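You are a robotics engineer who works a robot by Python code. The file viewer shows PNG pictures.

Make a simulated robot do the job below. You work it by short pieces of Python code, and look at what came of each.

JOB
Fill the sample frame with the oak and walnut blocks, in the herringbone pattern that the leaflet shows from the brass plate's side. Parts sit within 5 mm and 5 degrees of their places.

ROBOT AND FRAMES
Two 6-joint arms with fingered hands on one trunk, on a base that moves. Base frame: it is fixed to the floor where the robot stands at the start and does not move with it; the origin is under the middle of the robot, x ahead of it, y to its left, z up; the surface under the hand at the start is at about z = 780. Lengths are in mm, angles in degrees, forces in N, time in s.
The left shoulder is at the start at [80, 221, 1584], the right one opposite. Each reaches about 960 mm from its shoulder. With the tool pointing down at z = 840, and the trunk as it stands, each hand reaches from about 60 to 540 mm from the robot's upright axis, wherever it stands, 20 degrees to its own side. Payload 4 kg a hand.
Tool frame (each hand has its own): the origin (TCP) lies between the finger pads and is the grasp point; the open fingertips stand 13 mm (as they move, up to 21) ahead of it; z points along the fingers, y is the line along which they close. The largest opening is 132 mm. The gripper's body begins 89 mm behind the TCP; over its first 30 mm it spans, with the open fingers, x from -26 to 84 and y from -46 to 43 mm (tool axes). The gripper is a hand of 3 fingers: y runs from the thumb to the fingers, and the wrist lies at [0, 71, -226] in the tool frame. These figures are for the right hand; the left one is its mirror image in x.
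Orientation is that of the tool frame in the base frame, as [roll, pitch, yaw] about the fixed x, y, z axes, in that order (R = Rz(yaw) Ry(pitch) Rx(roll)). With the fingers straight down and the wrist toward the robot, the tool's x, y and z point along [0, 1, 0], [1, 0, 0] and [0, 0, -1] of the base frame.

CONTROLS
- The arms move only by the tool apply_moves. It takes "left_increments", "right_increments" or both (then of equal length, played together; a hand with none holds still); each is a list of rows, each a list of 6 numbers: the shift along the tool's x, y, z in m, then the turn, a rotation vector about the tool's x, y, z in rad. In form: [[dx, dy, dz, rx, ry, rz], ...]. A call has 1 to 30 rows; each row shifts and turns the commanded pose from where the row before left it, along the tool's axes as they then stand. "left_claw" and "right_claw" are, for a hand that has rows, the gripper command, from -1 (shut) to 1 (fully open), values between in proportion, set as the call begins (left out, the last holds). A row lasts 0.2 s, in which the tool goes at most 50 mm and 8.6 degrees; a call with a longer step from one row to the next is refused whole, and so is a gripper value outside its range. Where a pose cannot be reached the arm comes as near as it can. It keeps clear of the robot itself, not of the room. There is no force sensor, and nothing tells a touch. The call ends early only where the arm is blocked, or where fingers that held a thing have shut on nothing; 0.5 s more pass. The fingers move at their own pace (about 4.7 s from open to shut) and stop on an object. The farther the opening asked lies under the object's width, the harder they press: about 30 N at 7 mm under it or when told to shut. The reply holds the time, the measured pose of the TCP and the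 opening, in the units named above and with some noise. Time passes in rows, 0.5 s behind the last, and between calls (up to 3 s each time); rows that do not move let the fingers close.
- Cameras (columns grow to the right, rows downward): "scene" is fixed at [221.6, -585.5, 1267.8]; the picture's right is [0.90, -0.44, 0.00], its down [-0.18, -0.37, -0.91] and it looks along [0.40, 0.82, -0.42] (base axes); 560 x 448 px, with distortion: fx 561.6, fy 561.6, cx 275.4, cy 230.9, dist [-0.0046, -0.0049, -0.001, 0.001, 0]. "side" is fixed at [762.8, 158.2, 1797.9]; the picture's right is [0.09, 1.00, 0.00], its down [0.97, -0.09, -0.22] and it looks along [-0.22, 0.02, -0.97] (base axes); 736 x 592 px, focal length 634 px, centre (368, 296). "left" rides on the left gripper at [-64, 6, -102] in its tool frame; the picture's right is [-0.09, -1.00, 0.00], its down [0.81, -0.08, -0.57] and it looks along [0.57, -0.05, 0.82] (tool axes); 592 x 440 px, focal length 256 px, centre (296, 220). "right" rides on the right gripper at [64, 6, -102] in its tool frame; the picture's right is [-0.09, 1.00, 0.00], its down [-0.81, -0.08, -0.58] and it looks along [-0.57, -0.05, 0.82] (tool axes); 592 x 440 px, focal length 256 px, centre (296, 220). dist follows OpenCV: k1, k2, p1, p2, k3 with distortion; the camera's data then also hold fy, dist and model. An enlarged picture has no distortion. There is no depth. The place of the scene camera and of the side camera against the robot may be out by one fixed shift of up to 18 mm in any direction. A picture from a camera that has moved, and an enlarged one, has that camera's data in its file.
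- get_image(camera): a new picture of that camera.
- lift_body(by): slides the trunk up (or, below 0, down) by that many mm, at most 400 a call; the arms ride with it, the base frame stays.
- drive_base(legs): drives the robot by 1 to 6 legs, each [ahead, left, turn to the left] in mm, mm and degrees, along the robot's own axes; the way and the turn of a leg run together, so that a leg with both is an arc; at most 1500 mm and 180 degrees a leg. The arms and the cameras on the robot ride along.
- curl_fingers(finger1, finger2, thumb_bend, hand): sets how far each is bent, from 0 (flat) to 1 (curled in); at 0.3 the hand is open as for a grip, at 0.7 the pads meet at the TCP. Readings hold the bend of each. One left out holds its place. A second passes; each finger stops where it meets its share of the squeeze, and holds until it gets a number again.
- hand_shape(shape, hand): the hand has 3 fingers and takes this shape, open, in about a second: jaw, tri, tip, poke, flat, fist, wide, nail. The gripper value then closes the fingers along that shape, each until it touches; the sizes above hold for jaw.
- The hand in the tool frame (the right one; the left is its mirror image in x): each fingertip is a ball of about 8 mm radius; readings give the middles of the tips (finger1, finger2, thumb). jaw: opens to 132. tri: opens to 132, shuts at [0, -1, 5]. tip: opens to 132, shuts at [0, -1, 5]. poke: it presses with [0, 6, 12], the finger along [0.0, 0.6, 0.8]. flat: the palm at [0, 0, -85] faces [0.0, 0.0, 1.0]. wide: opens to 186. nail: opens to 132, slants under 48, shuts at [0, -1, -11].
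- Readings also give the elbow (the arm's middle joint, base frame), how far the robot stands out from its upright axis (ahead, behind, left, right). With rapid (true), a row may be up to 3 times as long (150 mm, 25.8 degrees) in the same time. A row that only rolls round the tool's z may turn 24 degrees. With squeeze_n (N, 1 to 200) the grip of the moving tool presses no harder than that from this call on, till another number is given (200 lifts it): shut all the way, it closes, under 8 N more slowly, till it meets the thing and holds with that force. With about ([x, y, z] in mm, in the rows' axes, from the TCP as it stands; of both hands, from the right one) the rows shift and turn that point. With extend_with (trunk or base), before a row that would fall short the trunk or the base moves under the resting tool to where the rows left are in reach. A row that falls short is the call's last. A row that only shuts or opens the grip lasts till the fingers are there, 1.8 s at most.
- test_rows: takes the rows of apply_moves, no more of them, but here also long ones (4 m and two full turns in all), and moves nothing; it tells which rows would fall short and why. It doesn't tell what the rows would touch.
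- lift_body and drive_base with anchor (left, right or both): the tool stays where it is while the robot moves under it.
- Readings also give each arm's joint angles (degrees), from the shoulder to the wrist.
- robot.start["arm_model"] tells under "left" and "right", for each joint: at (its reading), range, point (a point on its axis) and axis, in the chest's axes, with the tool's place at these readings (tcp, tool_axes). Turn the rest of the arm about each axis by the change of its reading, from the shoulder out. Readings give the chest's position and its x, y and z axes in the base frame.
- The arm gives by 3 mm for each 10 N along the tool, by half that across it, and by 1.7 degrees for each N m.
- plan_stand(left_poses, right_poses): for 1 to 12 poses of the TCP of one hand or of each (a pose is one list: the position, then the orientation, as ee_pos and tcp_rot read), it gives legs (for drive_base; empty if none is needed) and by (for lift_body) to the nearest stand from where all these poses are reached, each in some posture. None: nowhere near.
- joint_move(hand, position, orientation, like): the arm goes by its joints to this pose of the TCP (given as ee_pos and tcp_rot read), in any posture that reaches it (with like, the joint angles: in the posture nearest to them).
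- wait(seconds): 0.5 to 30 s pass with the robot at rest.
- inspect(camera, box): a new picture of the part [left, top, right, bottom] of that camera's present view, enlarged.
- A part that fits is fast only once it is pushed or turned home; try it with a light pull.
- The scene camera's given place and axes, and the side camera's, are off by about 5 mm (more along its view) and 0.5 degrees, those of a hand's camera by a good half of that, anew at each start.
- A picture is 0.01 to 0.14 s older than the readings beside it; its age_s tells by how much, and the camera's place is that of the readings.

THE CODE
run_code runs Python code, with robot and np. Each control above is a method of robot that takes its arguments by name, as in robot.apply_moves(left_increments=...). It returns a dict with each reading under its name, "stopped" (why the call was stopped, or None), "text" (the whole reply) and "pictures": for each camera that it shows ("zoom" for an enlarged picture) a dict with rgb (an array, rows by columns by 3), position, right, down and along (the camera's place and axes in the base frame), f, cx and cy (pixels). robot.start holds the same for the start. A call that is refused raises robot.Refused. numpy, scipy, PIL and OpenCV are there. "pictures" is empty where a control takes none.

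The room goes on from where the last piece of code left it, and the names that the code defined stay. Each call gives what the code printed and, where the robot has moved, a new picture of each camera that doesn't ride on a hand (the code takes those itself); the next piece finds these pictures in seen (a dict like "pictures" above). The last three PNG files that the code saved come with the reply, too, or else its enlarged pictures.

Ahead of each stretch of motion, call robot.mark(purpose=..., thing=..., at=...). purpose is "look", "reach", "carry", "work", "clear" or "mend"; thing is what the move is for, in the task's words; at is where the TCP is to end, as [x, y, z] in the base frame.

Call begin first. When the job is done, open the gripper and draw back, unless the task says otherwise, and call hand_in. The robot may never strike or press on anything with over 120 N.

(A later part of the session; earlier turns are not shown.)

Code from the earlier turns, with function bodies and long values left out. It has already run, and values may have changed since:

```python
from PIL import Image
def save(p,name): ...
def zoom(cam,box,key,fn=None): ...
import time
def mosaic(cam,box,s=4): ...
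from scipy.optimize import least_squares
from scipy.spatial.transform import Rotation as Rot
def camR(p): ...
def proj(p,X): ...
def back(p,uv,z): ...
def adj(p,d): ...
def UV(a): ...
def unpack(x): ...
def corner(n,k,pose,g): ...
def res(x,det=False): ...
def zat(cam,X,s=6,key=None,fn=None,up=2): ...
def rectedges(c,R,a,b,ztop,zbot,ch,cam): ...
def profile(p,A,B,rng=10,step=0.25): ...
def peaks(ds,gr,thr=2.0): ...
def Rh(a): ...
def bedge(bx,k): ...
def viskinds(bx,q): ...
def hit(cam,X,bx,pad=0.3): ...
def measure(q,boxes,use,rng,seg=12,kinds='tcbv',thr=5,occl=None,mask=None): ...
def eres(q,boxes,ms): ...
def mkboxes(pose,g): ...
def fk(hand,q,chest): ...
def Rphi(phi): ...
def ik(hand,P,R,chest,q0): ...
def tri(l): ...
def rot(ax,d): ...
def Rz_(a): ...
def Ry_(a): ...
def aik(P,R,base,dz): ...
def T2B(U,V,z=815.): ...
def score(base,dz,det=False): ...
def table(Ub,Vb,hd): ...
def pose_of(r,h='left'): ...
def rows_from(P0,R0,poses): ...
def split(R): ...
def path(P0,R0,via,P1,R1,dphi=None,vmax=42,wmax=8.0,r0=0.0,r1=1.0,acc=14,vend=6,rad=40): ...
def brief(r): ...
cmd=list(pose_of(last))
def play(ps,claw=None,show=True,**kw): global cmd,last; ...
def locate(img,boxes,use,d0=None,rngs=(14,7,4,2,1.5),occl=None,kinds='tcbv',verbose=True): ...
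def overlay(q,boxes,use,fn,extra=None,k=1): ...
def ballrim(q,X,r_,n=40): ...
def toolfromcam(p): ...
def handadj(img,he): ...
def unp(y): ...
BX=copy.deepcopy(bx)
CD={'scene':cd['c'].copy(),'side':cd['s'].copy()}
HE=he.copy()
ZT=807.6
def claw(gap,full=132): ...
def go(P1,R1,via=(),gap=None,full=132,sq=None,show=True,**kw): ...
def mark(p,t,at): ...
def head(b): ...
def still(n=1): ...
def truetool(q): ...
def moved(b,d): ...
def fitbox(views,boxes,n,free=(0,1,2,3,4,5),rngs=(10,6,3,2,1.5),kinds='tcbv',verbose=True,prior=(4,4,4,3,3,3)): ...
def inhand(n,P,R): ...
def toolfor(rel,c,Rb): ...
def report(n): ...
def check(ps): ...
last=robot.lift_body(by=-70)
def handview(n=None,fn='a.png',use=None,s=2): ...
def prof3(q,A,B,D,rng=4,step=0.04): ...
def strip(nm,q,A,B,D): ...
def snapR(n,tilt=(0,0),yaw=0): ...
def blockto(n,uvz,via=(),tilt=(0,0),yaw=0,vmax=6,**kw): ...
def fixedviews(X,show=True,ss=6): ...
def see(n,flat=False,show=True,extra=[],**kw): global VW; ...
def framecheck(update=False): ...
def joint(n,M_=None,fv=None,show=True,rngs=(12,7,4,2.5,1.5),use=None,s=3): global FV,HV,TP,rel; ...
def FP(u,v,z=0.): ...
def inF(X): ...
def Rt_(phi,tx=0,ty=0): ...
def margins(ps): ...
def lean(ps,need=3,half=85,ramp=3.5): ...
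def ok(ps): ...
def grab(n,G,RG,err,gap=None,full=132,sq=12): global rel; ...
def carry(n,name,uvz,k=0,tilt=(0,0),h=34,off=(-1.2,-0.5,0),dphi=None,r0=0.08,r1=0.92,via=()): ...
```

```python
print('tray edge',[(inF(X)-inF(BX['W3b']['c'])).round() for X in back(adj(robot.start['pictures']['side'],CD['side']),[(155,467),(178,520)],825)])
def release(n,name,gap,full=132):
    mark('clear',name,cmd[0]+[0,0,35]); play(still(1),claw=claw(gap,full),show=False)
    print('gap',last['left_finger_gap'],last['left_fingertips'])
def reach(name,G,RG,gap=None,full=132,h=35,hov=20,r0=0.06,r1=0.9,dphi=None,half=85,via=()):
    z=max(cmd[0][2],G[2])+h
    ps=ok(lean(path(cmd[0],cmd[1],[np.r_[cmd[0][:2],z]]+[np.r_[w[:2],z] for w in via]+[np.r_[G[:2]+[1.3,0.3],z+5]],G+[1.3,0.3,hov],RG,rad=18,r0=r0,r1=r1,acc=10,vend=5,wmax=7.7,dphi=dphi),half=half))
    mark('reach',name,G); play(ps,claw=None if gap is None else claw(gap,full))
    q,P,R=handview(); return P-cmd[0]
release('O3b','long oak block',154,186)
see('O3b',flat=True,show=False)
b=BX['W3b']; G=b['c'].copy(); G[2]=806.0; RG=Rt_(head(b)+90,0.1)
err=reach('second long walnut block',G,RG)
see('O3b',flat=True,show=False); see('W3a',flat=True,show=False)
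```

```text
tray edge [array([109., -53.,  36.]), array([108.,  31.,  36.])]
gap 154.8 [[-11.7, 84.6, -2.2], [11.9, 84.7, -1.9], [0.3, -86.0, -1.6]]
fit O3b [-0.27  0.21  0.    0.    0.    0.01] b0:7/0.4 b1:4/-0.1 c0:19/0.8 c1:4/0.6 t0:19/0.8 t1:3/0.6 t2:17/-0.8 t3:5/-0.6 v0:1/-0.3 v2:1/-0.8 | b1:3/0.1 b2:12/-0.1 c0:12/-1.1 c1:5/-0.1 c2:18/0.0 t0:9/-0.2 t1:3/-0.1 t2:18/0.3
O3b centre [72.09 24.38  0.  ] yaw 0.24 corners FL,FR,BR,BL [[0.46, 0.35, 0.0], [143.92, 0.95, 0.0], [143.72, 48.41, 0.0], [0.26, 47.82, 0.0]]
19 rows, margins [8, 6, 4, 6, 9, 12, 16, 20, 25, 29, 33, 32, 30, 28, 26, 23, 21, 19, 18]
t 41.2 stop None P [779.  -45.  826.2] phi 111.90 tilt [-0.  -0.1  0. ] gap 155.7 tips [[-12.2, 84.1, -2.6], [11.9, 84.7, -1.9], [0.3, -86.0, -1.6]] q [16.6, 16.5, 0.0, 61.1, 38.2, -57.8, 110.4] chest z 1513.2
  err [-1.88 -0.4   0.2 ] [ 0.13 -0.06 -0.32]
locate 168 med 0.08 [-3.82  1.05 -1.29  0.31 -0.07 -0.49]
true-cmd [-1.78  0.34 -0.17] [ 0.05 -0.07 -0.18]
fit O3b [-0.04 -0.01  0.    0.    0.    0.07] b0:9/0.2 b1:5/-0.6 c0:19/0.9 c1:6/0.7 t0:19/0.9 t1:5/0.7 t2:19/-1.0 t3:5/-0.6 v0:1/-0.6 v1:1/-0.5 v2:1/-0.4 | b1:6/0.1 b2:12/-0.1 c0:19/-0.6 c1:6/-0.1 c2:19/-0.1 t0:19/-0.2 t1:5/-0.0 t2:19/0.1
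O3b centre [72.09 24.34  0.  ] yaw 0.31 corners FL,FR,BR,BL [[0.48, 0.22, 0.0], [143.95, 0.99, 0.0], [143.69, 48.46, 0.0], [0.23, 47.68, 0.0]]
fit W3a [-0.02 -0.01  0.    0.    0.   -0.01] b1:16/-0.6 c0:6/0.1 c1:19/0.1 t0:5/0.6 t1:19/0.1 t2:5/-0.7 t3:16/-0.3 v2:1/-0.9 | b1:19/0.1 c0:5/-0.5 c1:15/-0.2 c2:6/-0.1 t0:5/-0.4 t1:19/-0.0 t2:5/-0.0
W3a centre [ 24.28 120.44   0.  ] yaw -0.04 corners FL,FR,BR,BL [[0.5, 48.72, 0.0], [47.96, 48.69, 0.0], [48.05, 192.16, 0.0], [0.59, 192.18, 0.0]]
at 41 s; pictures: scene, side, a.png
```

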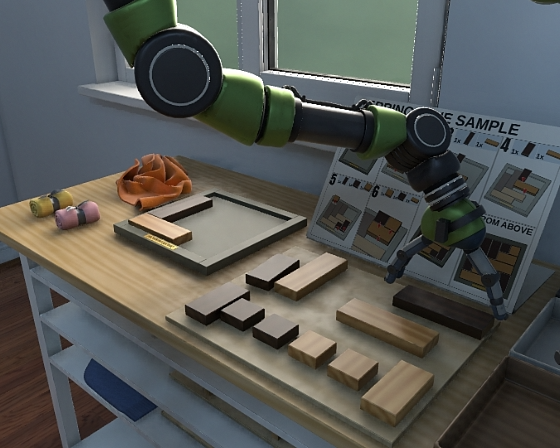

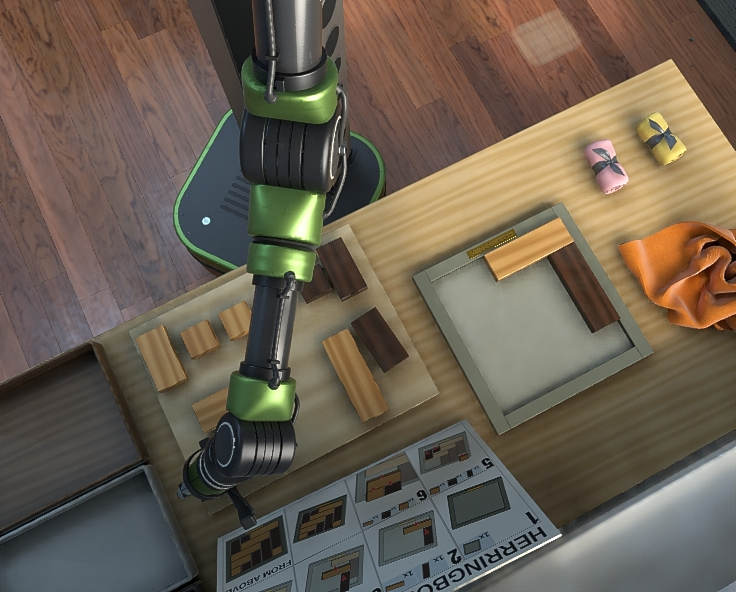

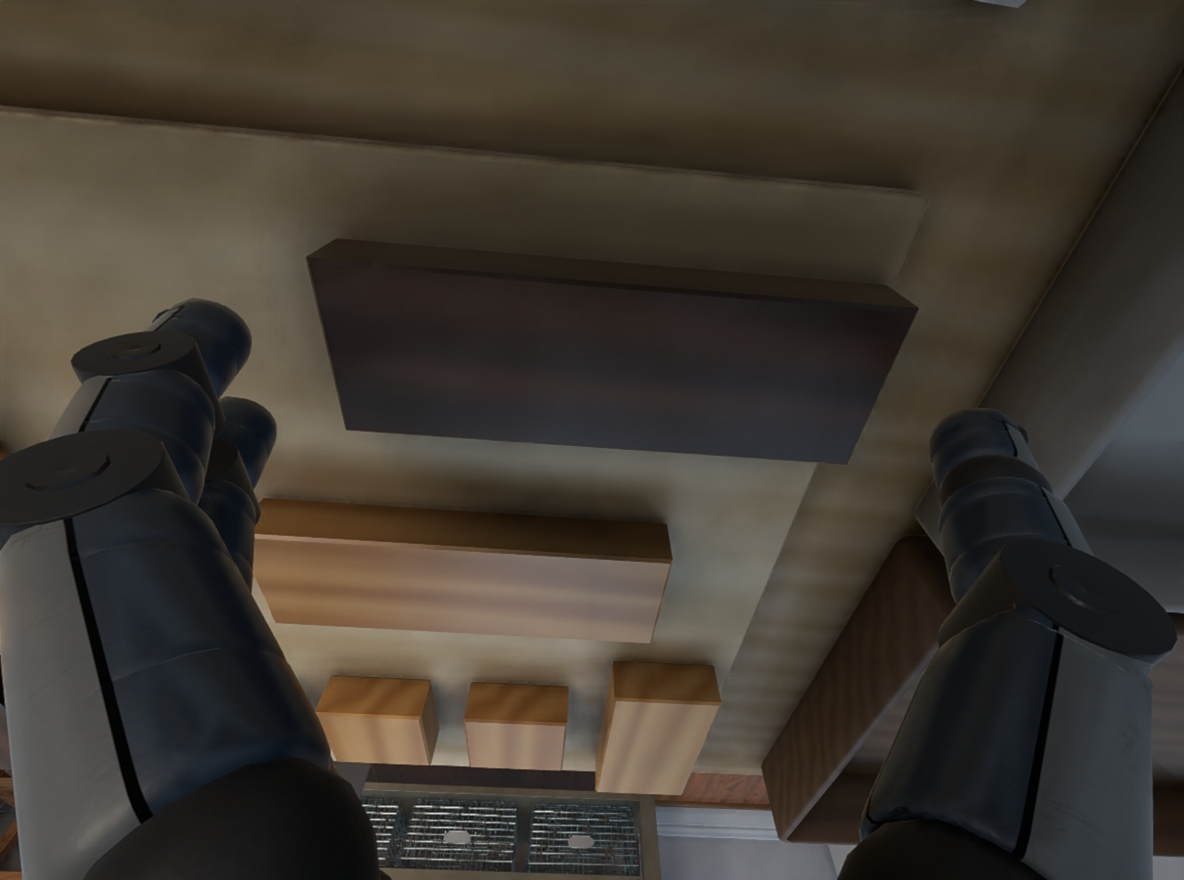

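```python
ms_=mosaic('side',[240,220,450,440],4); qs_=adj(ms_,CD['side']); mc_=mosaic('scene',[170,235,370,365],4); qc_=adj(mc_,CD['scene'])
overlay(qs_,BX,['W2a','W2b','W1a','W1b','O3a'],'a.png'); overlay(qc_,BX,['W2a','W2b','W1a','W1b','O3a'],'b.png',k=1.5)
for n in ['W2a','W1a','W1b','O3a']: fitbox([qs_,qc_],BX,n,free=(0,1,5))
framecheck();
```

```text
fit W2a [-0.01  0.    0.    0.    0.    0.01] b2:6/0.2 c2:6/0.0 t1:12/-0.1 t2:5/0.2 | b0:6/0.2 b1:3/0.3 c0:6/0.1 c1:12/0.0 t0:5/0.1 t1:12/0.1 t2:5/-0.1 t3:12/-0.0 v0:1/-0.1 v1:1/-0.2 v2:1/0.0
fit W1a [ 0.01  0.1   0.    0.    0.   -0.02] b2:6/0.2 c2:3/0.1 t1:4/0.1 t2:5/0.1 | b0:6/0.3 b1:6/0.1 c0:6/0.1 c1:6/-0.0 t0:5/0.0 t1:5/-0.1 t2:4/-0.1 t3:5/-0.1 v1:1/-0.2 v2:1/0.0
fit W1b [ 0.06  0.12  0.    0.    0.   -0.02] b2:2/-0.8 c2:3/0.5 t2:1/0.4 t3:1/1.0 | b0:6/0.1 b1:6/-0.1 c0:6/-0.0 c1:6/0.0 t0:5/-0.0 t1:5/0.0 t2:5/0.0 t3:5/-0.1 v0:1/0.0 v1:1/0.0 v2:1/0.1
fit O3a [ 0.02 -0.    0.    0.    0.   -0.01] t1:19/-0.0 t2:4/-0.2 | b0:6/-0.1 b1:19/-0.5 c0:6/-0.0 c1:19/-0.0 t0:5/-0.0 t1:19/0.0 t2:5/-0.0 t3:19/-0.2 v0:1/0.1 v1:1/0.1
frame moved (u,v,yaw) [-0.21  0.02] -0.012 [130, 215]
at 41 s; pictures: a.png, b.png
```

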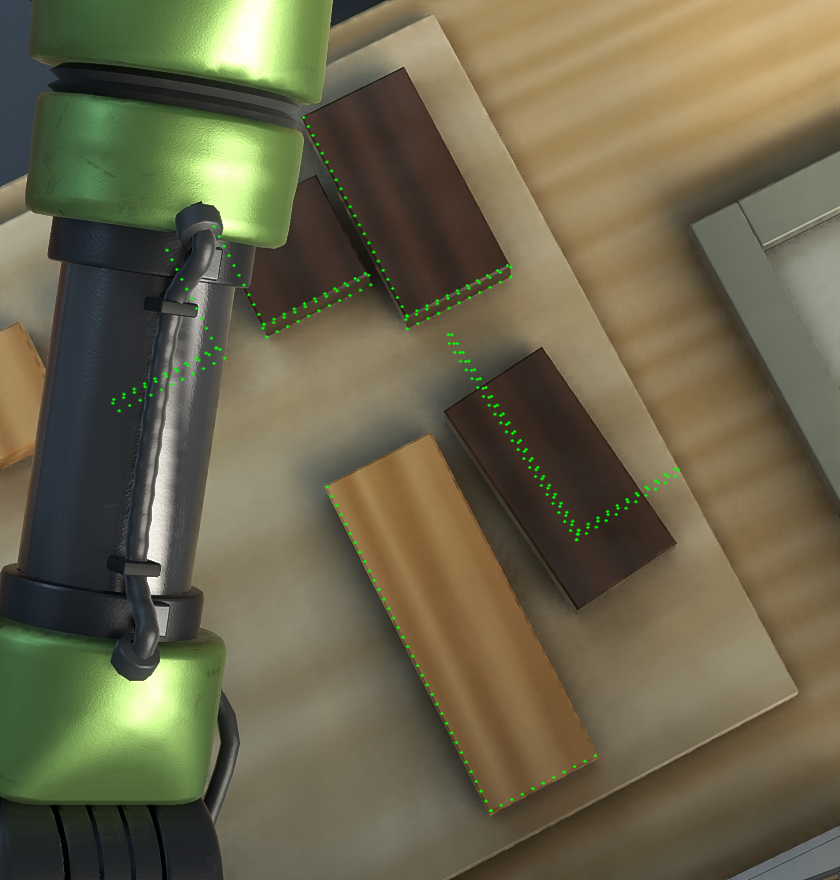

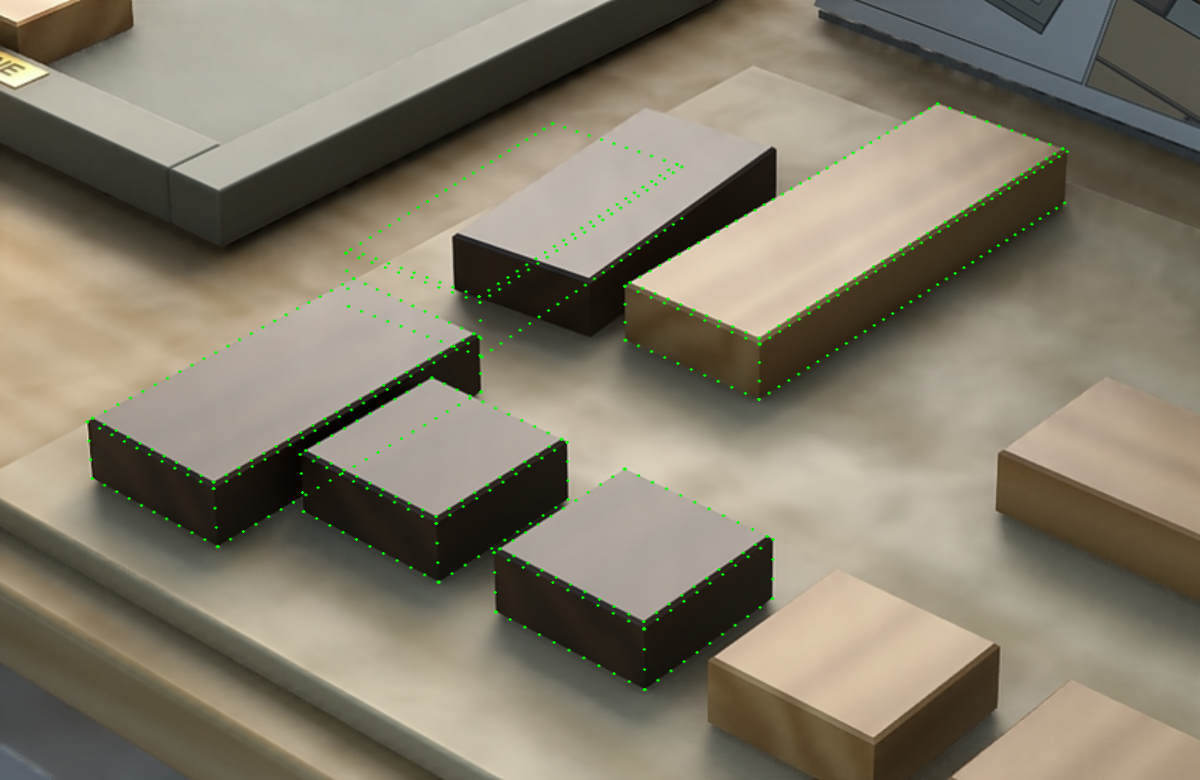

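```python
c=back(qs_,[(543,348),(444,411),(577,608),(675,543)],806.6).mean(0); old=BX['W2b']['c'].copy(); BX['W2b']['c']=np.r_[c[:2],old[2]]
BX['W2b']=fitbox([qs_,qc_],BX,'W2b',free=(0,1,5)); print(BX['W2b']['c']-old,head(BX['W2b']))
G=G+RG@[0,0.5,0]
q=grab('W3b',G,RG,err,gap=151,full=186)
dep=ZT-(TP[0]+np.array(last['left_fingertips'])@TP[1].T)[:,2]; print('tip depth',dep)
assert 138<last['left_finger_gap']<147 and dep.min()>2.2
q=carry('W3b','second long walnut block',(48.9+23.75,96.9+71.75,22),k=1,tilt=(0.7,0))
```

```text
fit W2b [0.22 0.03 0.   0.   0.   1.13] t1:12/0.0 t2:1/0.2 | b0:6/0.1 b1:1/0.2 c0:6/-0.0 c1:12/-0.0 t0:5/-0.0 t1:12/0.0 t2:4/-0.0 t3:12/0.1 v0:1/-0.1 v1:1/0.1
[30.08 -4.1   0.  ] 28.636535871364025
t 43.5 stop None P [780.  -47.2 807. ] phi 111.90 tilt [ 0.1 -0.1  0. ] gap 142.2 tips [[-12.1, 78.0, 2.9], [12.8, 78.9, 3.2], [0.2, -78.5, 2.3]] q [16.5, 18.1, 0.0, 55.3, 40.0, -54.5, 107.2] chest z 1513.2
  err [-1.18 -2.43  0.83] [ 0.04 -0.09 -0.32]
cam dev [ 0.05 -0.67 -0.47  0.02 -0.13  0.03] slip [-0.35  0.5  -0.89 -0.03  0.11  0.25] env 178 0.11
   b2:19/0.0 c0:19/0.2 c2:4/0.0 t2:12/0.1 v2:1/0.1 v3:1/-0.9 | b0:17/0.2 b1:1/-0.2 c0:17/-0.1 c1:2/-0.2 c3:3/0.4 t0:15/0.0 t1:2/0.4 t2:18/0.1 v1:1/0.5 | b3:1/1.1 c1:1/0.3 c3:1/-0.2 t2:3/0.3 t3:2/-0.1
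   true-cmd (uvz) [ 0.21 -1.35  0.69] [ 0.09 -0.04 -0.17]
W3b centre [637.3  121.68  -2.84] yaw 0.41 corners FL,FR,BR,BL [[565.74, 97.43, -2.87], [709.21, 98.47, -2.79], [708.86, 145.93, -2.81], [565.4, 144.9, -2.89]]
   tips (uvz) [[559.4, 133.7, 11.5], [558.5, 108.8, 11.2], [715.9, 121.8, 12.5]]
tip depth [3.82 4.16 2.84]
20 rows, margins [16, 17, 20, 23, 25, 27, 29, 30, 31, 32, 32, 32, 32, 31, 30, 29, 27, 24, 23, 23]
t 48.0 stop None P [612.9 494.1 833.1] phi -158.50 tilt [ 1.  -0.2 -0. ] gap 142.3 tips [[-12.4, 76.8, 2.7], [11.7, 77.4, 3.8], [0.2, -78.5, 2.3]] q [83.8, 6.9, 0.0, 74.8, 27.7, -48.5, 135.6] chest z 1513.1
  err [-0.81 -1.04  1.4 ] [ 0.15 -0.14 -0.14]
cam dev [ 1.44  0.42  0.47  0.08 -0.05 -0.01] slip [ 0.42  0.28 -2.1  -0.16  1.32  0.03] env 256 0.29
   b2:18/-0.0 c0:19/0.2 c1:5/-0.1 c2:19/-0.2 c3:4/-0.2 t2:11/0.1 t3:2/-0.5 v2:1/0.6 v3:1/-0.3 | b0:19/-0.5 b3:5/-0.2 c0:19/0.2 t0:19/0.3 t1:4/-0.1 t2:14/-0.2 t3:2/0.4 v0:1/-0.3 v1:1/-0.1 | b0:18/-0.2 c0:18/-0.3 c1:3/-0.1 c3:1/-0.2 t0:2/-0.9 t1:2/-0.0 t3:3/0.9
   true-cmd (uvz) [-1.1  -0.29  0.9 ] [ 0.3   0.08 -0.03]
W3b centre [ 72.61 169.45  20.79] yaw 0.00 corners FL,FR,BR,BL [[48.89, 97.71, 21.32], [96.35, 97.71, 20.97], [96.34, 241.18, 20.26], [48.88, 241.18, 20.61]]
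   tips (uvz) [[59.9, 92.1, 36.2], [84.0, 91.4, 35.0], [73.2, 247.3, 39.5]]
at 48 s; pictures: scene, side, b.png, c.png, a.png
```

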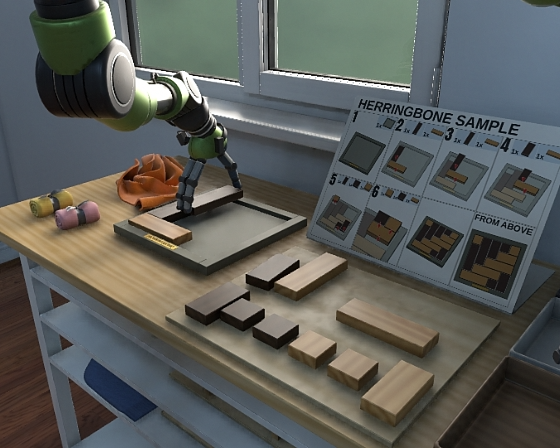

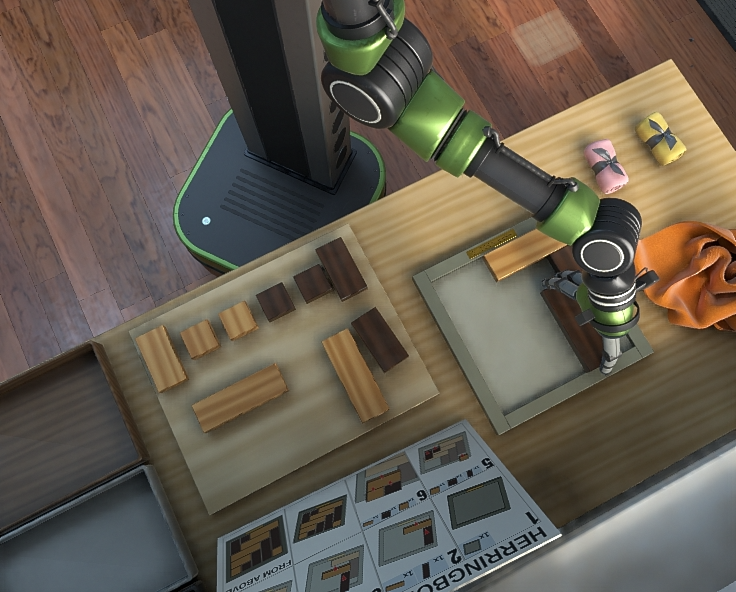

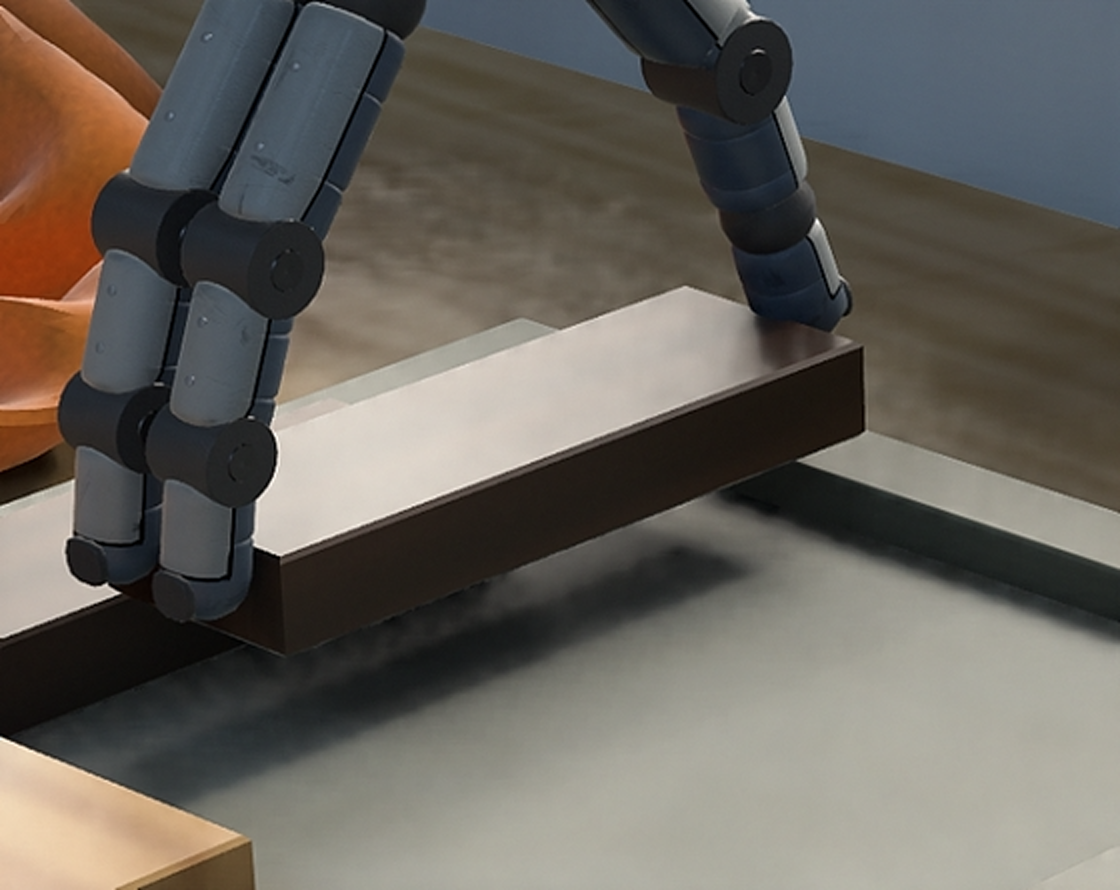

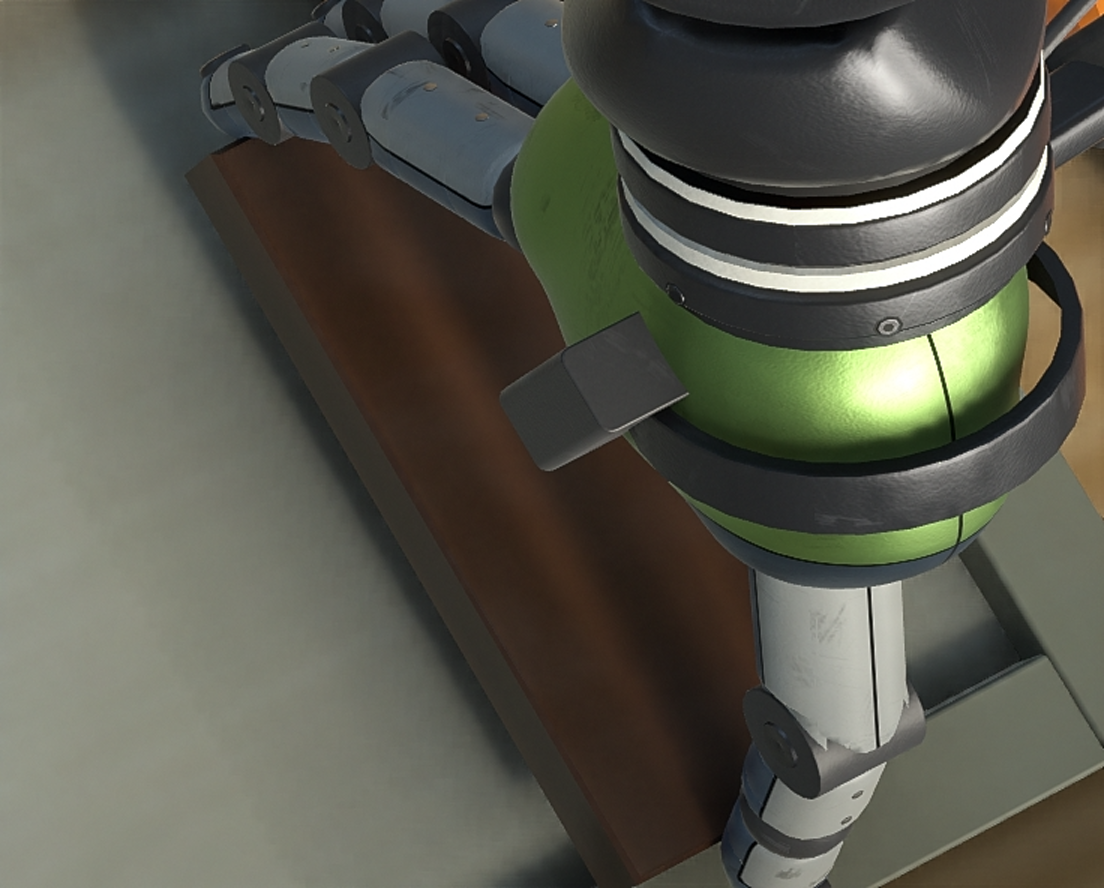

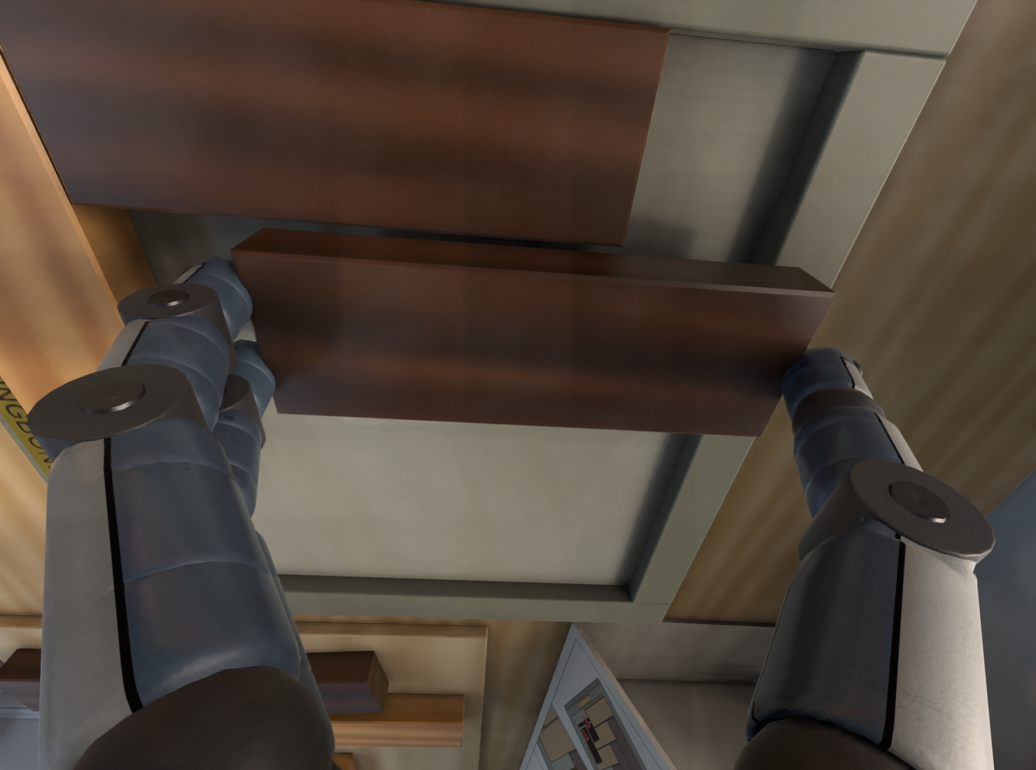

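```python
blockto('W3b',(48.9+23.75,96.85+71.75,0.5),via=[(48.9+23.75,96.85+71.75,15)],tilt=(0,0),vmax=8,acc=3,vend=3)
q=joint('W3b',show=False)
```

```text
t: 49.1
left_ee_pos: [614.0, 498.0, 832.4]
left_tcp_rot: [-177.1, 0.0, -68.6]
left_finger_gap: 111.2
left_shape: wide
left_bend: [0.41, 0.42, 0.37]
left_fingertips: [[-12.2, 54.4, 7.2], [12.2, 53.3, 7.6], [0.3, -54.9, 6.7]]
left_joint angles: [84.3, 6.6, 0.0, 74.7, 30.2, -47.3, 133.4]
left_elbow: [341.1, 195.6, 1143.1]
right_ee_pos: [647.9, -407.8, 1005.4]
right_tcp_rot: [-179.8, 0.1, 59.8]
right_finger_gap: 131.9
right_shape: jaw
right_bend: [0.3, 0.3, 0.3]
right_fingertips: [[11.7, 73.9, 4.9], [-12.1, 73.9, 5.3], [-0.3, -75.0, 4.1]]
right_joint angles: [-13.1, 59.7, 0.0, 15.6, 9.2, -114.3, 14.0]
right_elbow: [399.8, -352.4, 1357.9]
left joints allow a turn about the tool's z of: [320.0, -20.0]
trunk travel left (down, up): [-766.0, 74.0]
robot x, y, heading: [115.6, -19.9, -30.2]
stands out: [791.0, 290.0, 761.0, 304.0]
chest position: [117.7, -18.5, 1513.0]
chest axes: [[0.8645, -0.5025, -0.0024], [0.5025, 0.8646, -0.0016], [0.0029, 0.0001, 1.0]]
stopped in row 3 (left hand): the held thing left the tool; the commanded pose is now the measured one
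Traceback (most recent call last):
  File "code46", line 2, in <module>
    blockto('W3b',(48.9+23.75,96.85+71.75,0.5),via=[(48.9+23.75,96.85+71.75,15)],tilt=(0,0),vmax=8,acc=3,vend=3)
    ~~~~~~~^^^^^^^^^^^^^^^^^^^^^^^^^^^^^^^^^^^^^^^^^^^^^^^^^^^^^^^^^^^^^^^^^^^^^^^^^^^^^^^^^^^^^^^^^^^^^^^^^^^^^
  File "code29", line 14, in blockto
    go(Pt,Rt,via=[toolfor(rl,FP(*w),Rb)[0] for w in via],**a)
    ~~^^^^^^^^^^^^^^^^^^^^^^^^^^^^^^^^^^^^^^^^^^^^^^^^^^^^^^^
  File "code23", line 8, in go
    return play(ps,None if gap is None else claw(gap,full),show=show,**a)
  File "code18", line 14, in play
    print(last['text']); cmd=list(pose_of(last)); raise RuntimeError('stopped')
                                                  ^^^^^^^^^^^^^^^^^^^^^^^^^^^^^
RuntimeError: stopped
at 49 s; pictures: scene, side
```

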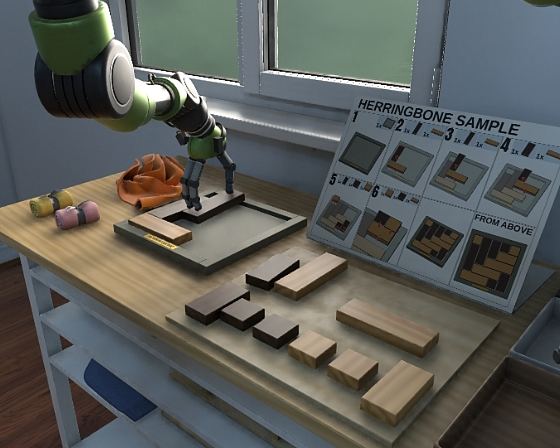

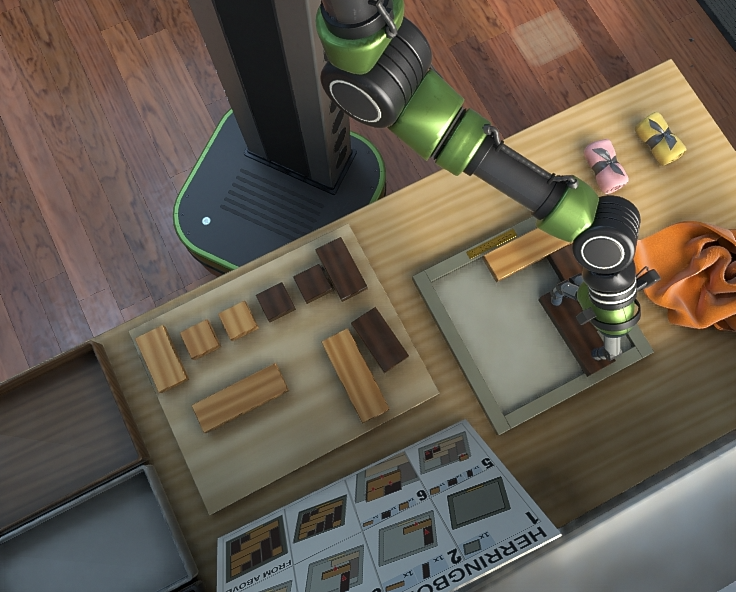

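```python
qs_,qc_=framecheck()
VW=fixedviews(FP(72,175,12))
M_=mosaic('left',[0,0,592,440],2); save(M_,'a.png')
```

```text
frame moved (u,v,yaw) [-0.19  0.03] -0.013 [103, 184]
at 52 s; pictures: b.png, c.png, a.png
```

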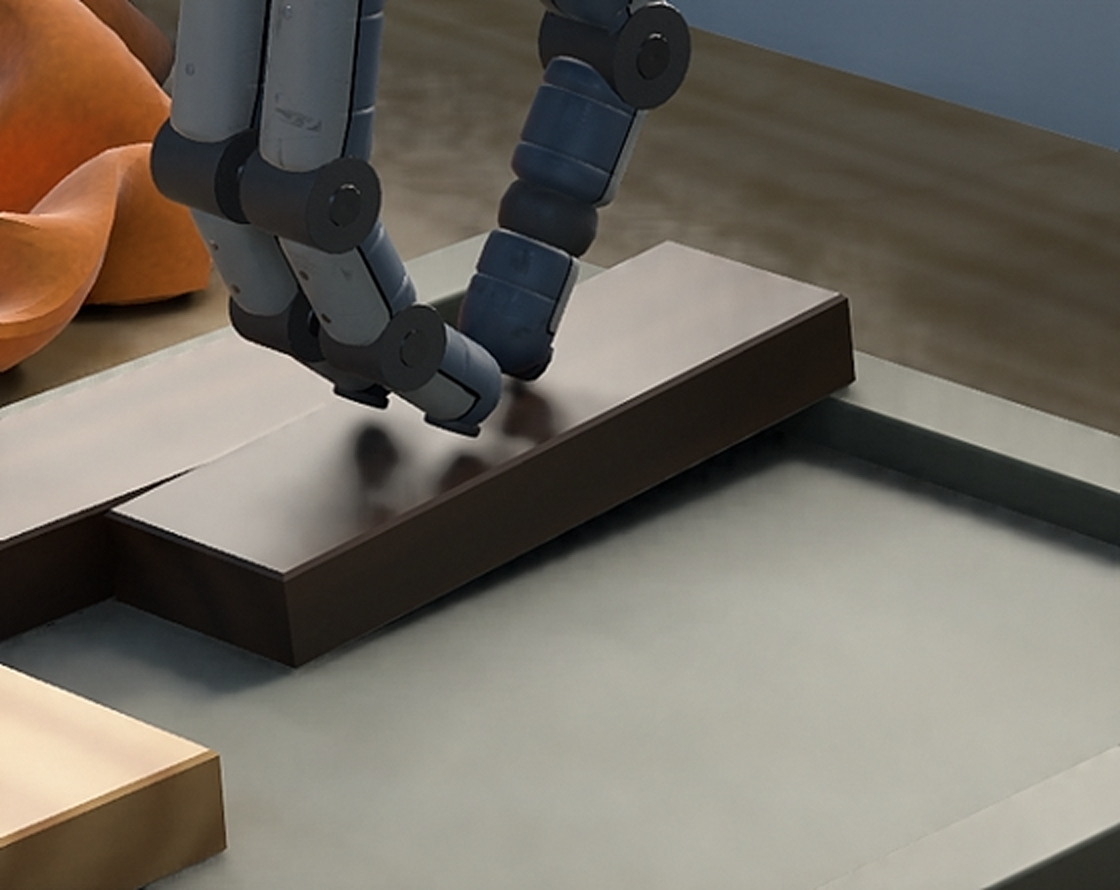

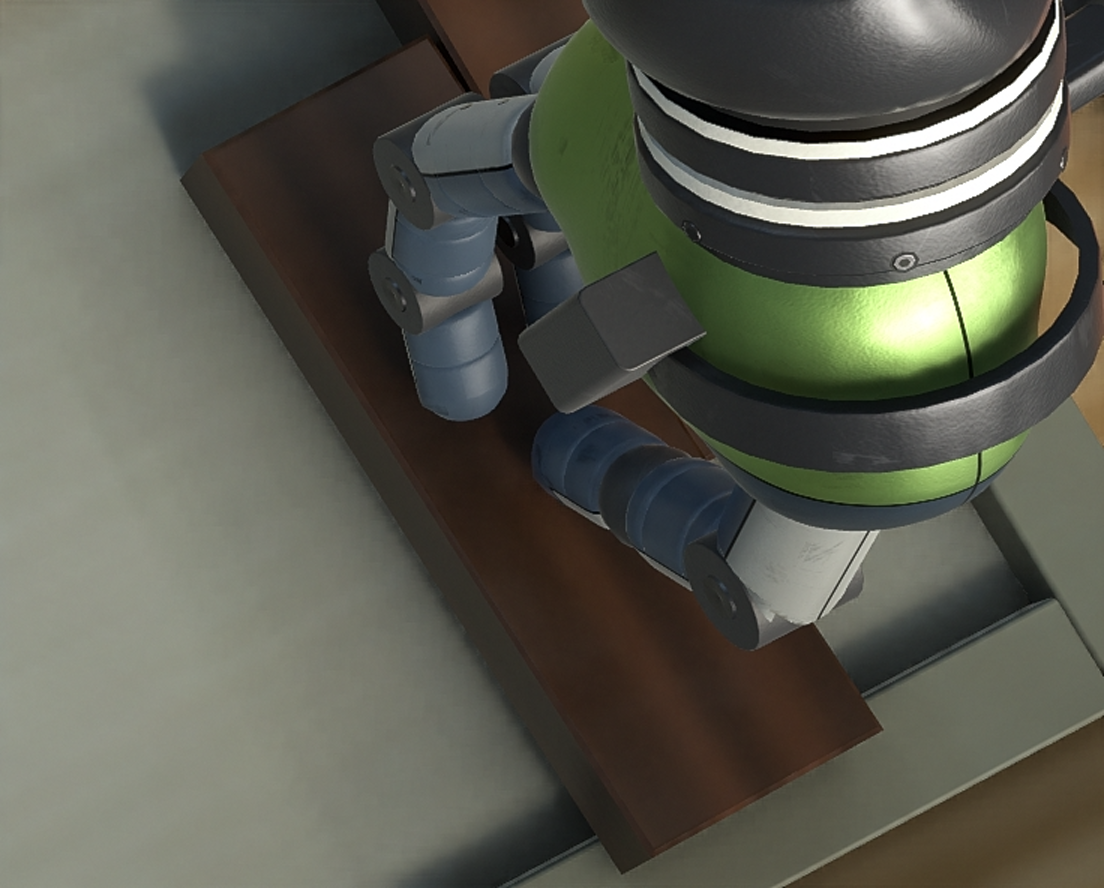

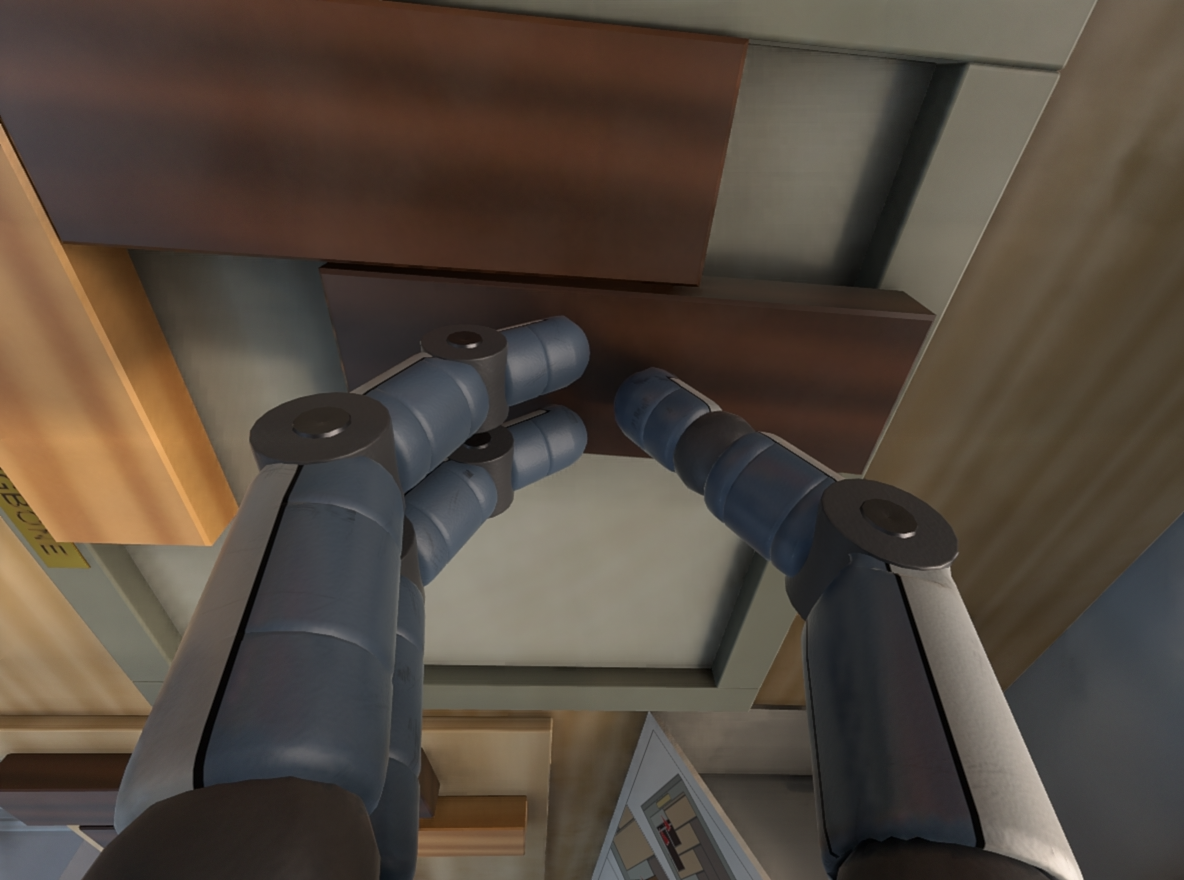

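```python
last=robot.get_image(camera='left') if False else last
pS=np.array([(203,153),(431,38),(883,729),(652,856)])/1.5; pC=np.array([(287,577),(108,513),(667,241),(846,296)])/2
Cn=np.array([tri([(VW[1],a),(VW[0],b)]) for a,b in zip(pS,pC)]); print(inF(Cn))
ax=(Cn[2]+Cn[3]-Cn[0]-Cn[1]); ax/=np.linalg.norm(ax); ay=np.cross([0,0,1],ax); ay/=np.linalg.norm(ay); az=np.cross(ax,ay)
BX['W3b'].update(R=np.array([ax,ay,az]).T,c=Cn.mean(0)-az*17.6)
BX['W3b']=fitbox(VW,BX,'W3b',rngs=(4,3,2,1.5)); report('W3b')
for n in ['W3a','O3b']: see(n,flat=True,show=False)
d=locate(M_,BX,list(BX),handadj(M_,HE)); P,R=truetool(adj(M_,d)); print(inF(P),P-cmd[0],np.degrees(Rot.from_matrix(R@cmd[1].T).as_rotvec()))
print(robot.get_image(camera='left')['text'][:600])
Image.new('RGB',(8,8)).save('a.png')
```

```text
[[ 97.47 103.78  18.31]
 [ 49.72 103.89  17.38]
 [ 47.74 245.61  28.17]
 [ 94.94 246.23  28.32]]
fit W3b [-0.23  0.03 -0.11  0.01  0.01 -0.05] b0:19/-0.8 b3:6/0.5 c0:19/-0.0 c3:6/0.1 t0:18/0.0 t1:5/-0.3 t2:13/0.2 t3:5/0.0 v0:1/-0.3 v1:1/-0.4 | b0:17/0.1 c0:17/0.0 c1:6/-0.0 c3:5/-0.3 t0:11/0.1 t1:5/-0.0 t3:4/-0.4
W3b centre [ 72.33 175.96   5.39] yaw 0.86 corners FL,FR,BR,BL [[49.68, 104.07, 0.17], [97.14, 104.78, 0.16], [94.99, 247.85, 10.61], [47.53, 247.14, 10.62]]
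fit W3a [-0.08 -0.02  0.    0.    0.    0.04] b1:4/-0.0 c0:6/0.3 c1:7/0.1 t0:5/0.7 t1:10/0.1 t2:1/-0.6 t3:15/-0.3 | b1:6/0.1 c0:6/-0.2 c1:9/-0.2 c2:1/-0.0 t0:5/-0.2 t1:13/-0.0 t2:2/-0.6
W3a centre [ 24.26 120.36   0.  ] yaw -0.00 corners FL,FR,BR,BL [[0.53, 48.63, 0.0], [48.0, 48.63, 0.0], [48.0, 192.09, 0.0], [0.53, 192.09, 0.0]]
fit O3b [ 0.04  0.02  0.    0.    0.   -0.06] b0:9/-0.8 b1:5/-0.5 c0:19/0.8 c1:6/0.6 t0:19/0.9 t1:5/0.7 t2:19/-0.9 t3:5/-0.6 v0:1/-0.4 v1:1/-0.7 v2:1/-0.4 | b1:6/0.1 b2:12/-0.1 c0:14/-0.9 c1:6/-0.1 c2:19/-0.0 t0:14/-0.2 t1:5/-0.0 t2:18/0.1
O3b centre [72.08 24.38  0.  ] yaw 0.25 corners FL,FR,BR,BL [[0.45, 0.34, 0.0], [143.92, 0.96, 0.0], [143.71, 48.42, 0.0], [0.25, 47.81, 0.0]]
locate 216 med 0.25 [-0.24 -2.77 -2.01  0.    0.24 -0.48]
[ 71.27 171.22  39.69] [ 0.82  0.27 -0.44] [-0.18  0.76  0.06]
taken
at 52 s; pictures: a.png
```

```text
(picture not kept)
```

```python
def synccmd():
    global cmd
    rg=np.random.default_rng(1); D=[]
    for i in range(16):
        t=rg.normal(size=3); t*=2.5/np.linalg.norm(t); w=rg.normal(size=3); w*=rg.uniform(0.5,3)/np.linalg.norm(w)
        r=robot.test_rows(left_increments=[[*map(float,t),*map(float,w)]]); k=[k for k in r if k.startswith('left fingertips')][0]
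        D.append((t*1000,Rot.from_rotvec(w).as_matrix(),np.array(r[k])))
    def f(v):
        R=Rot.from_rotvec(v[3:6]).as_matrix()@cmd[1]; T=v[6:].reshape(3,3)
        return np.concatenate([(cmd[0]+v[:3]+R@t+T@(R@W).T-X).ravel() for t,W,X in D])
    s_=least_squares(f,np.zeros(15)); v=s_.x
    print('sync',v[:3],np.degrees(v[3:6]),'rms',s_.fun.std().round(2),'tips',v[6:].reshape(3,3).round(1).tolist())
    cmd=[cmd[0]+v[:3],Rot.from_rotvec(v[3:6]).as_matrix()@cmd[1]]
    return v[6:].reshape(3,3)
synccmd()
print((P-cmd[0])@BX['Fi']['R'],np.degrees(Rot.from_matrix(R@cmd[1].T).as_rotvec()))
Image.new('RGB',(8,8)).save('a.png')
```

```text
Traceback (most recent call last):
  File "code49", line 16, in <module>
    synccmd()
    ~~~~~~~^^
  File "code49", line 7, in synccmd
    r=robot.test_rows(left_increments=[[*map(float,t),*map(float,w)]]); k=[k for k in r if k.startswith('left fingertips')][0]
Refused: 2.1607487168937656 is not a number from -1.5 to 1.5
at 52 s; pictures: none, as the robot has not moved
```

```python
def synccmd():
    global cmd
    rg=np.random.default_rng(1); D=[]
    for i in range(10):
        t=rg.normal(size=3); t*=1.0/np.linalg.norm(t); w=rg.uniform(-1.4,1.4,size=3)
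        r=robot.test_rows(left_increments=[[*map(float,t),*map(float,w)]]); k=[k for k in r if k.startswith('left fingertips')][0]
        D.append((t*1000,Rot.from_rotvec(w).as_matrix(),np.array(r[k])))
    def f(v):
        R=Rot.from_rotvec(v[3:6]).as_matrix()@cmd[1]; T=v[6:].reshape(3,3)
        return np.concatenate([(cmd[0]+v[:3]+R@t+T@(R@W).T-X).ravel() for t,W,X in D])
    s_=least_squares(f,np.zeros(15)); v=s_.x
    print('sync',v[:3],np.degrees(v[3:6]),'rms',s_.fun.std().round(2),'tips',v[6:].reshape(3,3).round(1).tolist())
    cmd=[cmd[0]+v[:3],Rot.from_rotvec(v[3:6]).as_matrix()@cmd[1]]
    return v[6:].reshape(3,3)
t0=time.time(); synccmd(); print(time.time()-t0)
print((P-cmd[0])@BX['Fi']['R'],np.degrees(Rot.from_matrix(R@cmd[1].T).as_rotvec()))
```

```text
sync [ 0.5  -1.16 -0.28] [-0.2   0.77  0.07] rms 0.3 tips [[-12.0, 12.9, 5.1], [12.0, 12.0, 5.0], [0.0, -10.0, 4.1]]
6.110837459564209
[-1.21  0.82 -0.16] [ 0.02 -0.01 -0.01]
at 52 s; pictures: scene, side
```

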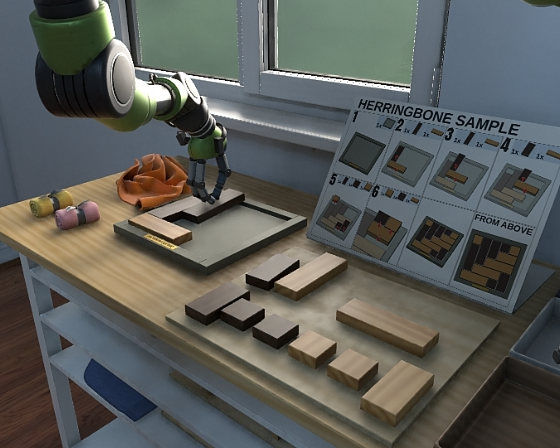

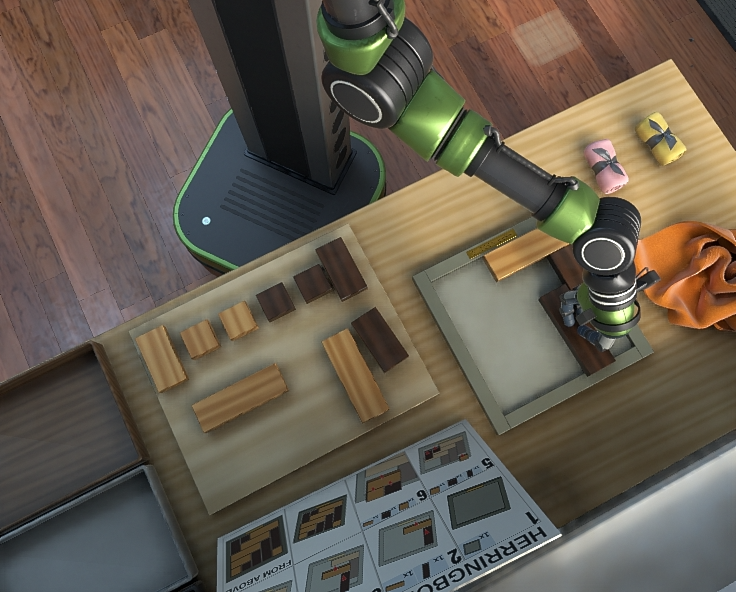

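```python
b=BX['W3b']; RG=b['R']@Rh(0).T@Rt_(90,-0.5); G=b['c']+b['R']@[0,0,18.12-3.1]+RG@[0.5,0.5,0]; err=P-cmd[0]
mark('mend','second long walnut block',G)
ps=path(cmd[0],cmd[1],[],G-err+[0,0,28],RG,vmax=6,vend=4)
play(ps+[ps[-1]]*2,claw=claw(154,186))
while last['left_finger_gap']<149:
    play(still(2))
print(last['left_finger_gap'])
q=grab('W3b',G,RG,err,full=186,sq=12)
b=BX['W3b']; print('depth',18.12-((TP[0]+np.array(last['left_fingertips'])@TP[1].T-b['c'])@b['R'])[:,2])
```

```text
t 52.9 stop None P [617.2 496.4 839.5] phi -157.50 tilt [3.5 0.  0. ] gap 153.5 tips [[-11.7, 84.6, -1.2], [12.3, 84.3, -1.0], [-0.3, -85.0, -2.6]] q [84.0, 6.1, 0.0, 76.4, 29.3, -47.2, 135.5] chest z 1513.1
  err [-0.82 -0.14 -1.27] [-0.08  0.16 -0.25]
153.5
t 55.5 stop None P [617.6 497.8 812.8] phi -157.50 tilt [3.6 0.  0. ] gap 143.0 tips [[-11.5, 78.1, 2.6], [12.3, 78.0, 3.4], [0.6, -80.9, 1.2]] q [84.0, 7.4, 0.0, 70.1, 31.9, -42.8, 131.8] chest z 1513.1
  err [-0.42  1.26  0.03] [-0.04  0.06 -0.25]
cam dev [ 1.35  0.68 -0.03  0.03 -0.01 -0.02] slip [ 0.22 -0.57 -0.51 -0.09 -0.12  0.14] env 184 0.23
   b2:5/-0.0 c0:19/-0.1 c2:16/-0.2 t2:10/0.1 v2:1/0.7 | b0:19/-0.7 b3:5/-0.4 c0:19/0.0 t0:18/0.1 t1:4/-0.4 t2:15/-0.2 t3:1/0.4 v0:1/-0.5 v1:1/-0.5 | b0:16/-0.0 c0:17/-0.1 c1:5/0.1 c3:4/0.2 t0:4/-0.1 t1:3/0.2 t3:1/-0.8
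   true-cmd (uvz) [-1.82  1.13  0.18] [ 0.02  0.08 -0.19]
W3b centre [ 72.31 176.26   5.22] yaw 0.82 corners FL,FR,BR,BL [[49.6, 104.4, -0.14], [97.06, 105.08, -0.11], [95.02, 248.13, 10.59], [47.56, 247.45, 10.56]]
   tips (uvz) [[61.7, 96.8, 13.1], [85.4, 97.2, 12.2], [71.9, 255.5, 24.7]]
depth [4.39 5.23 4.61]
at 56 s; pictures: scene, side, a.png
```

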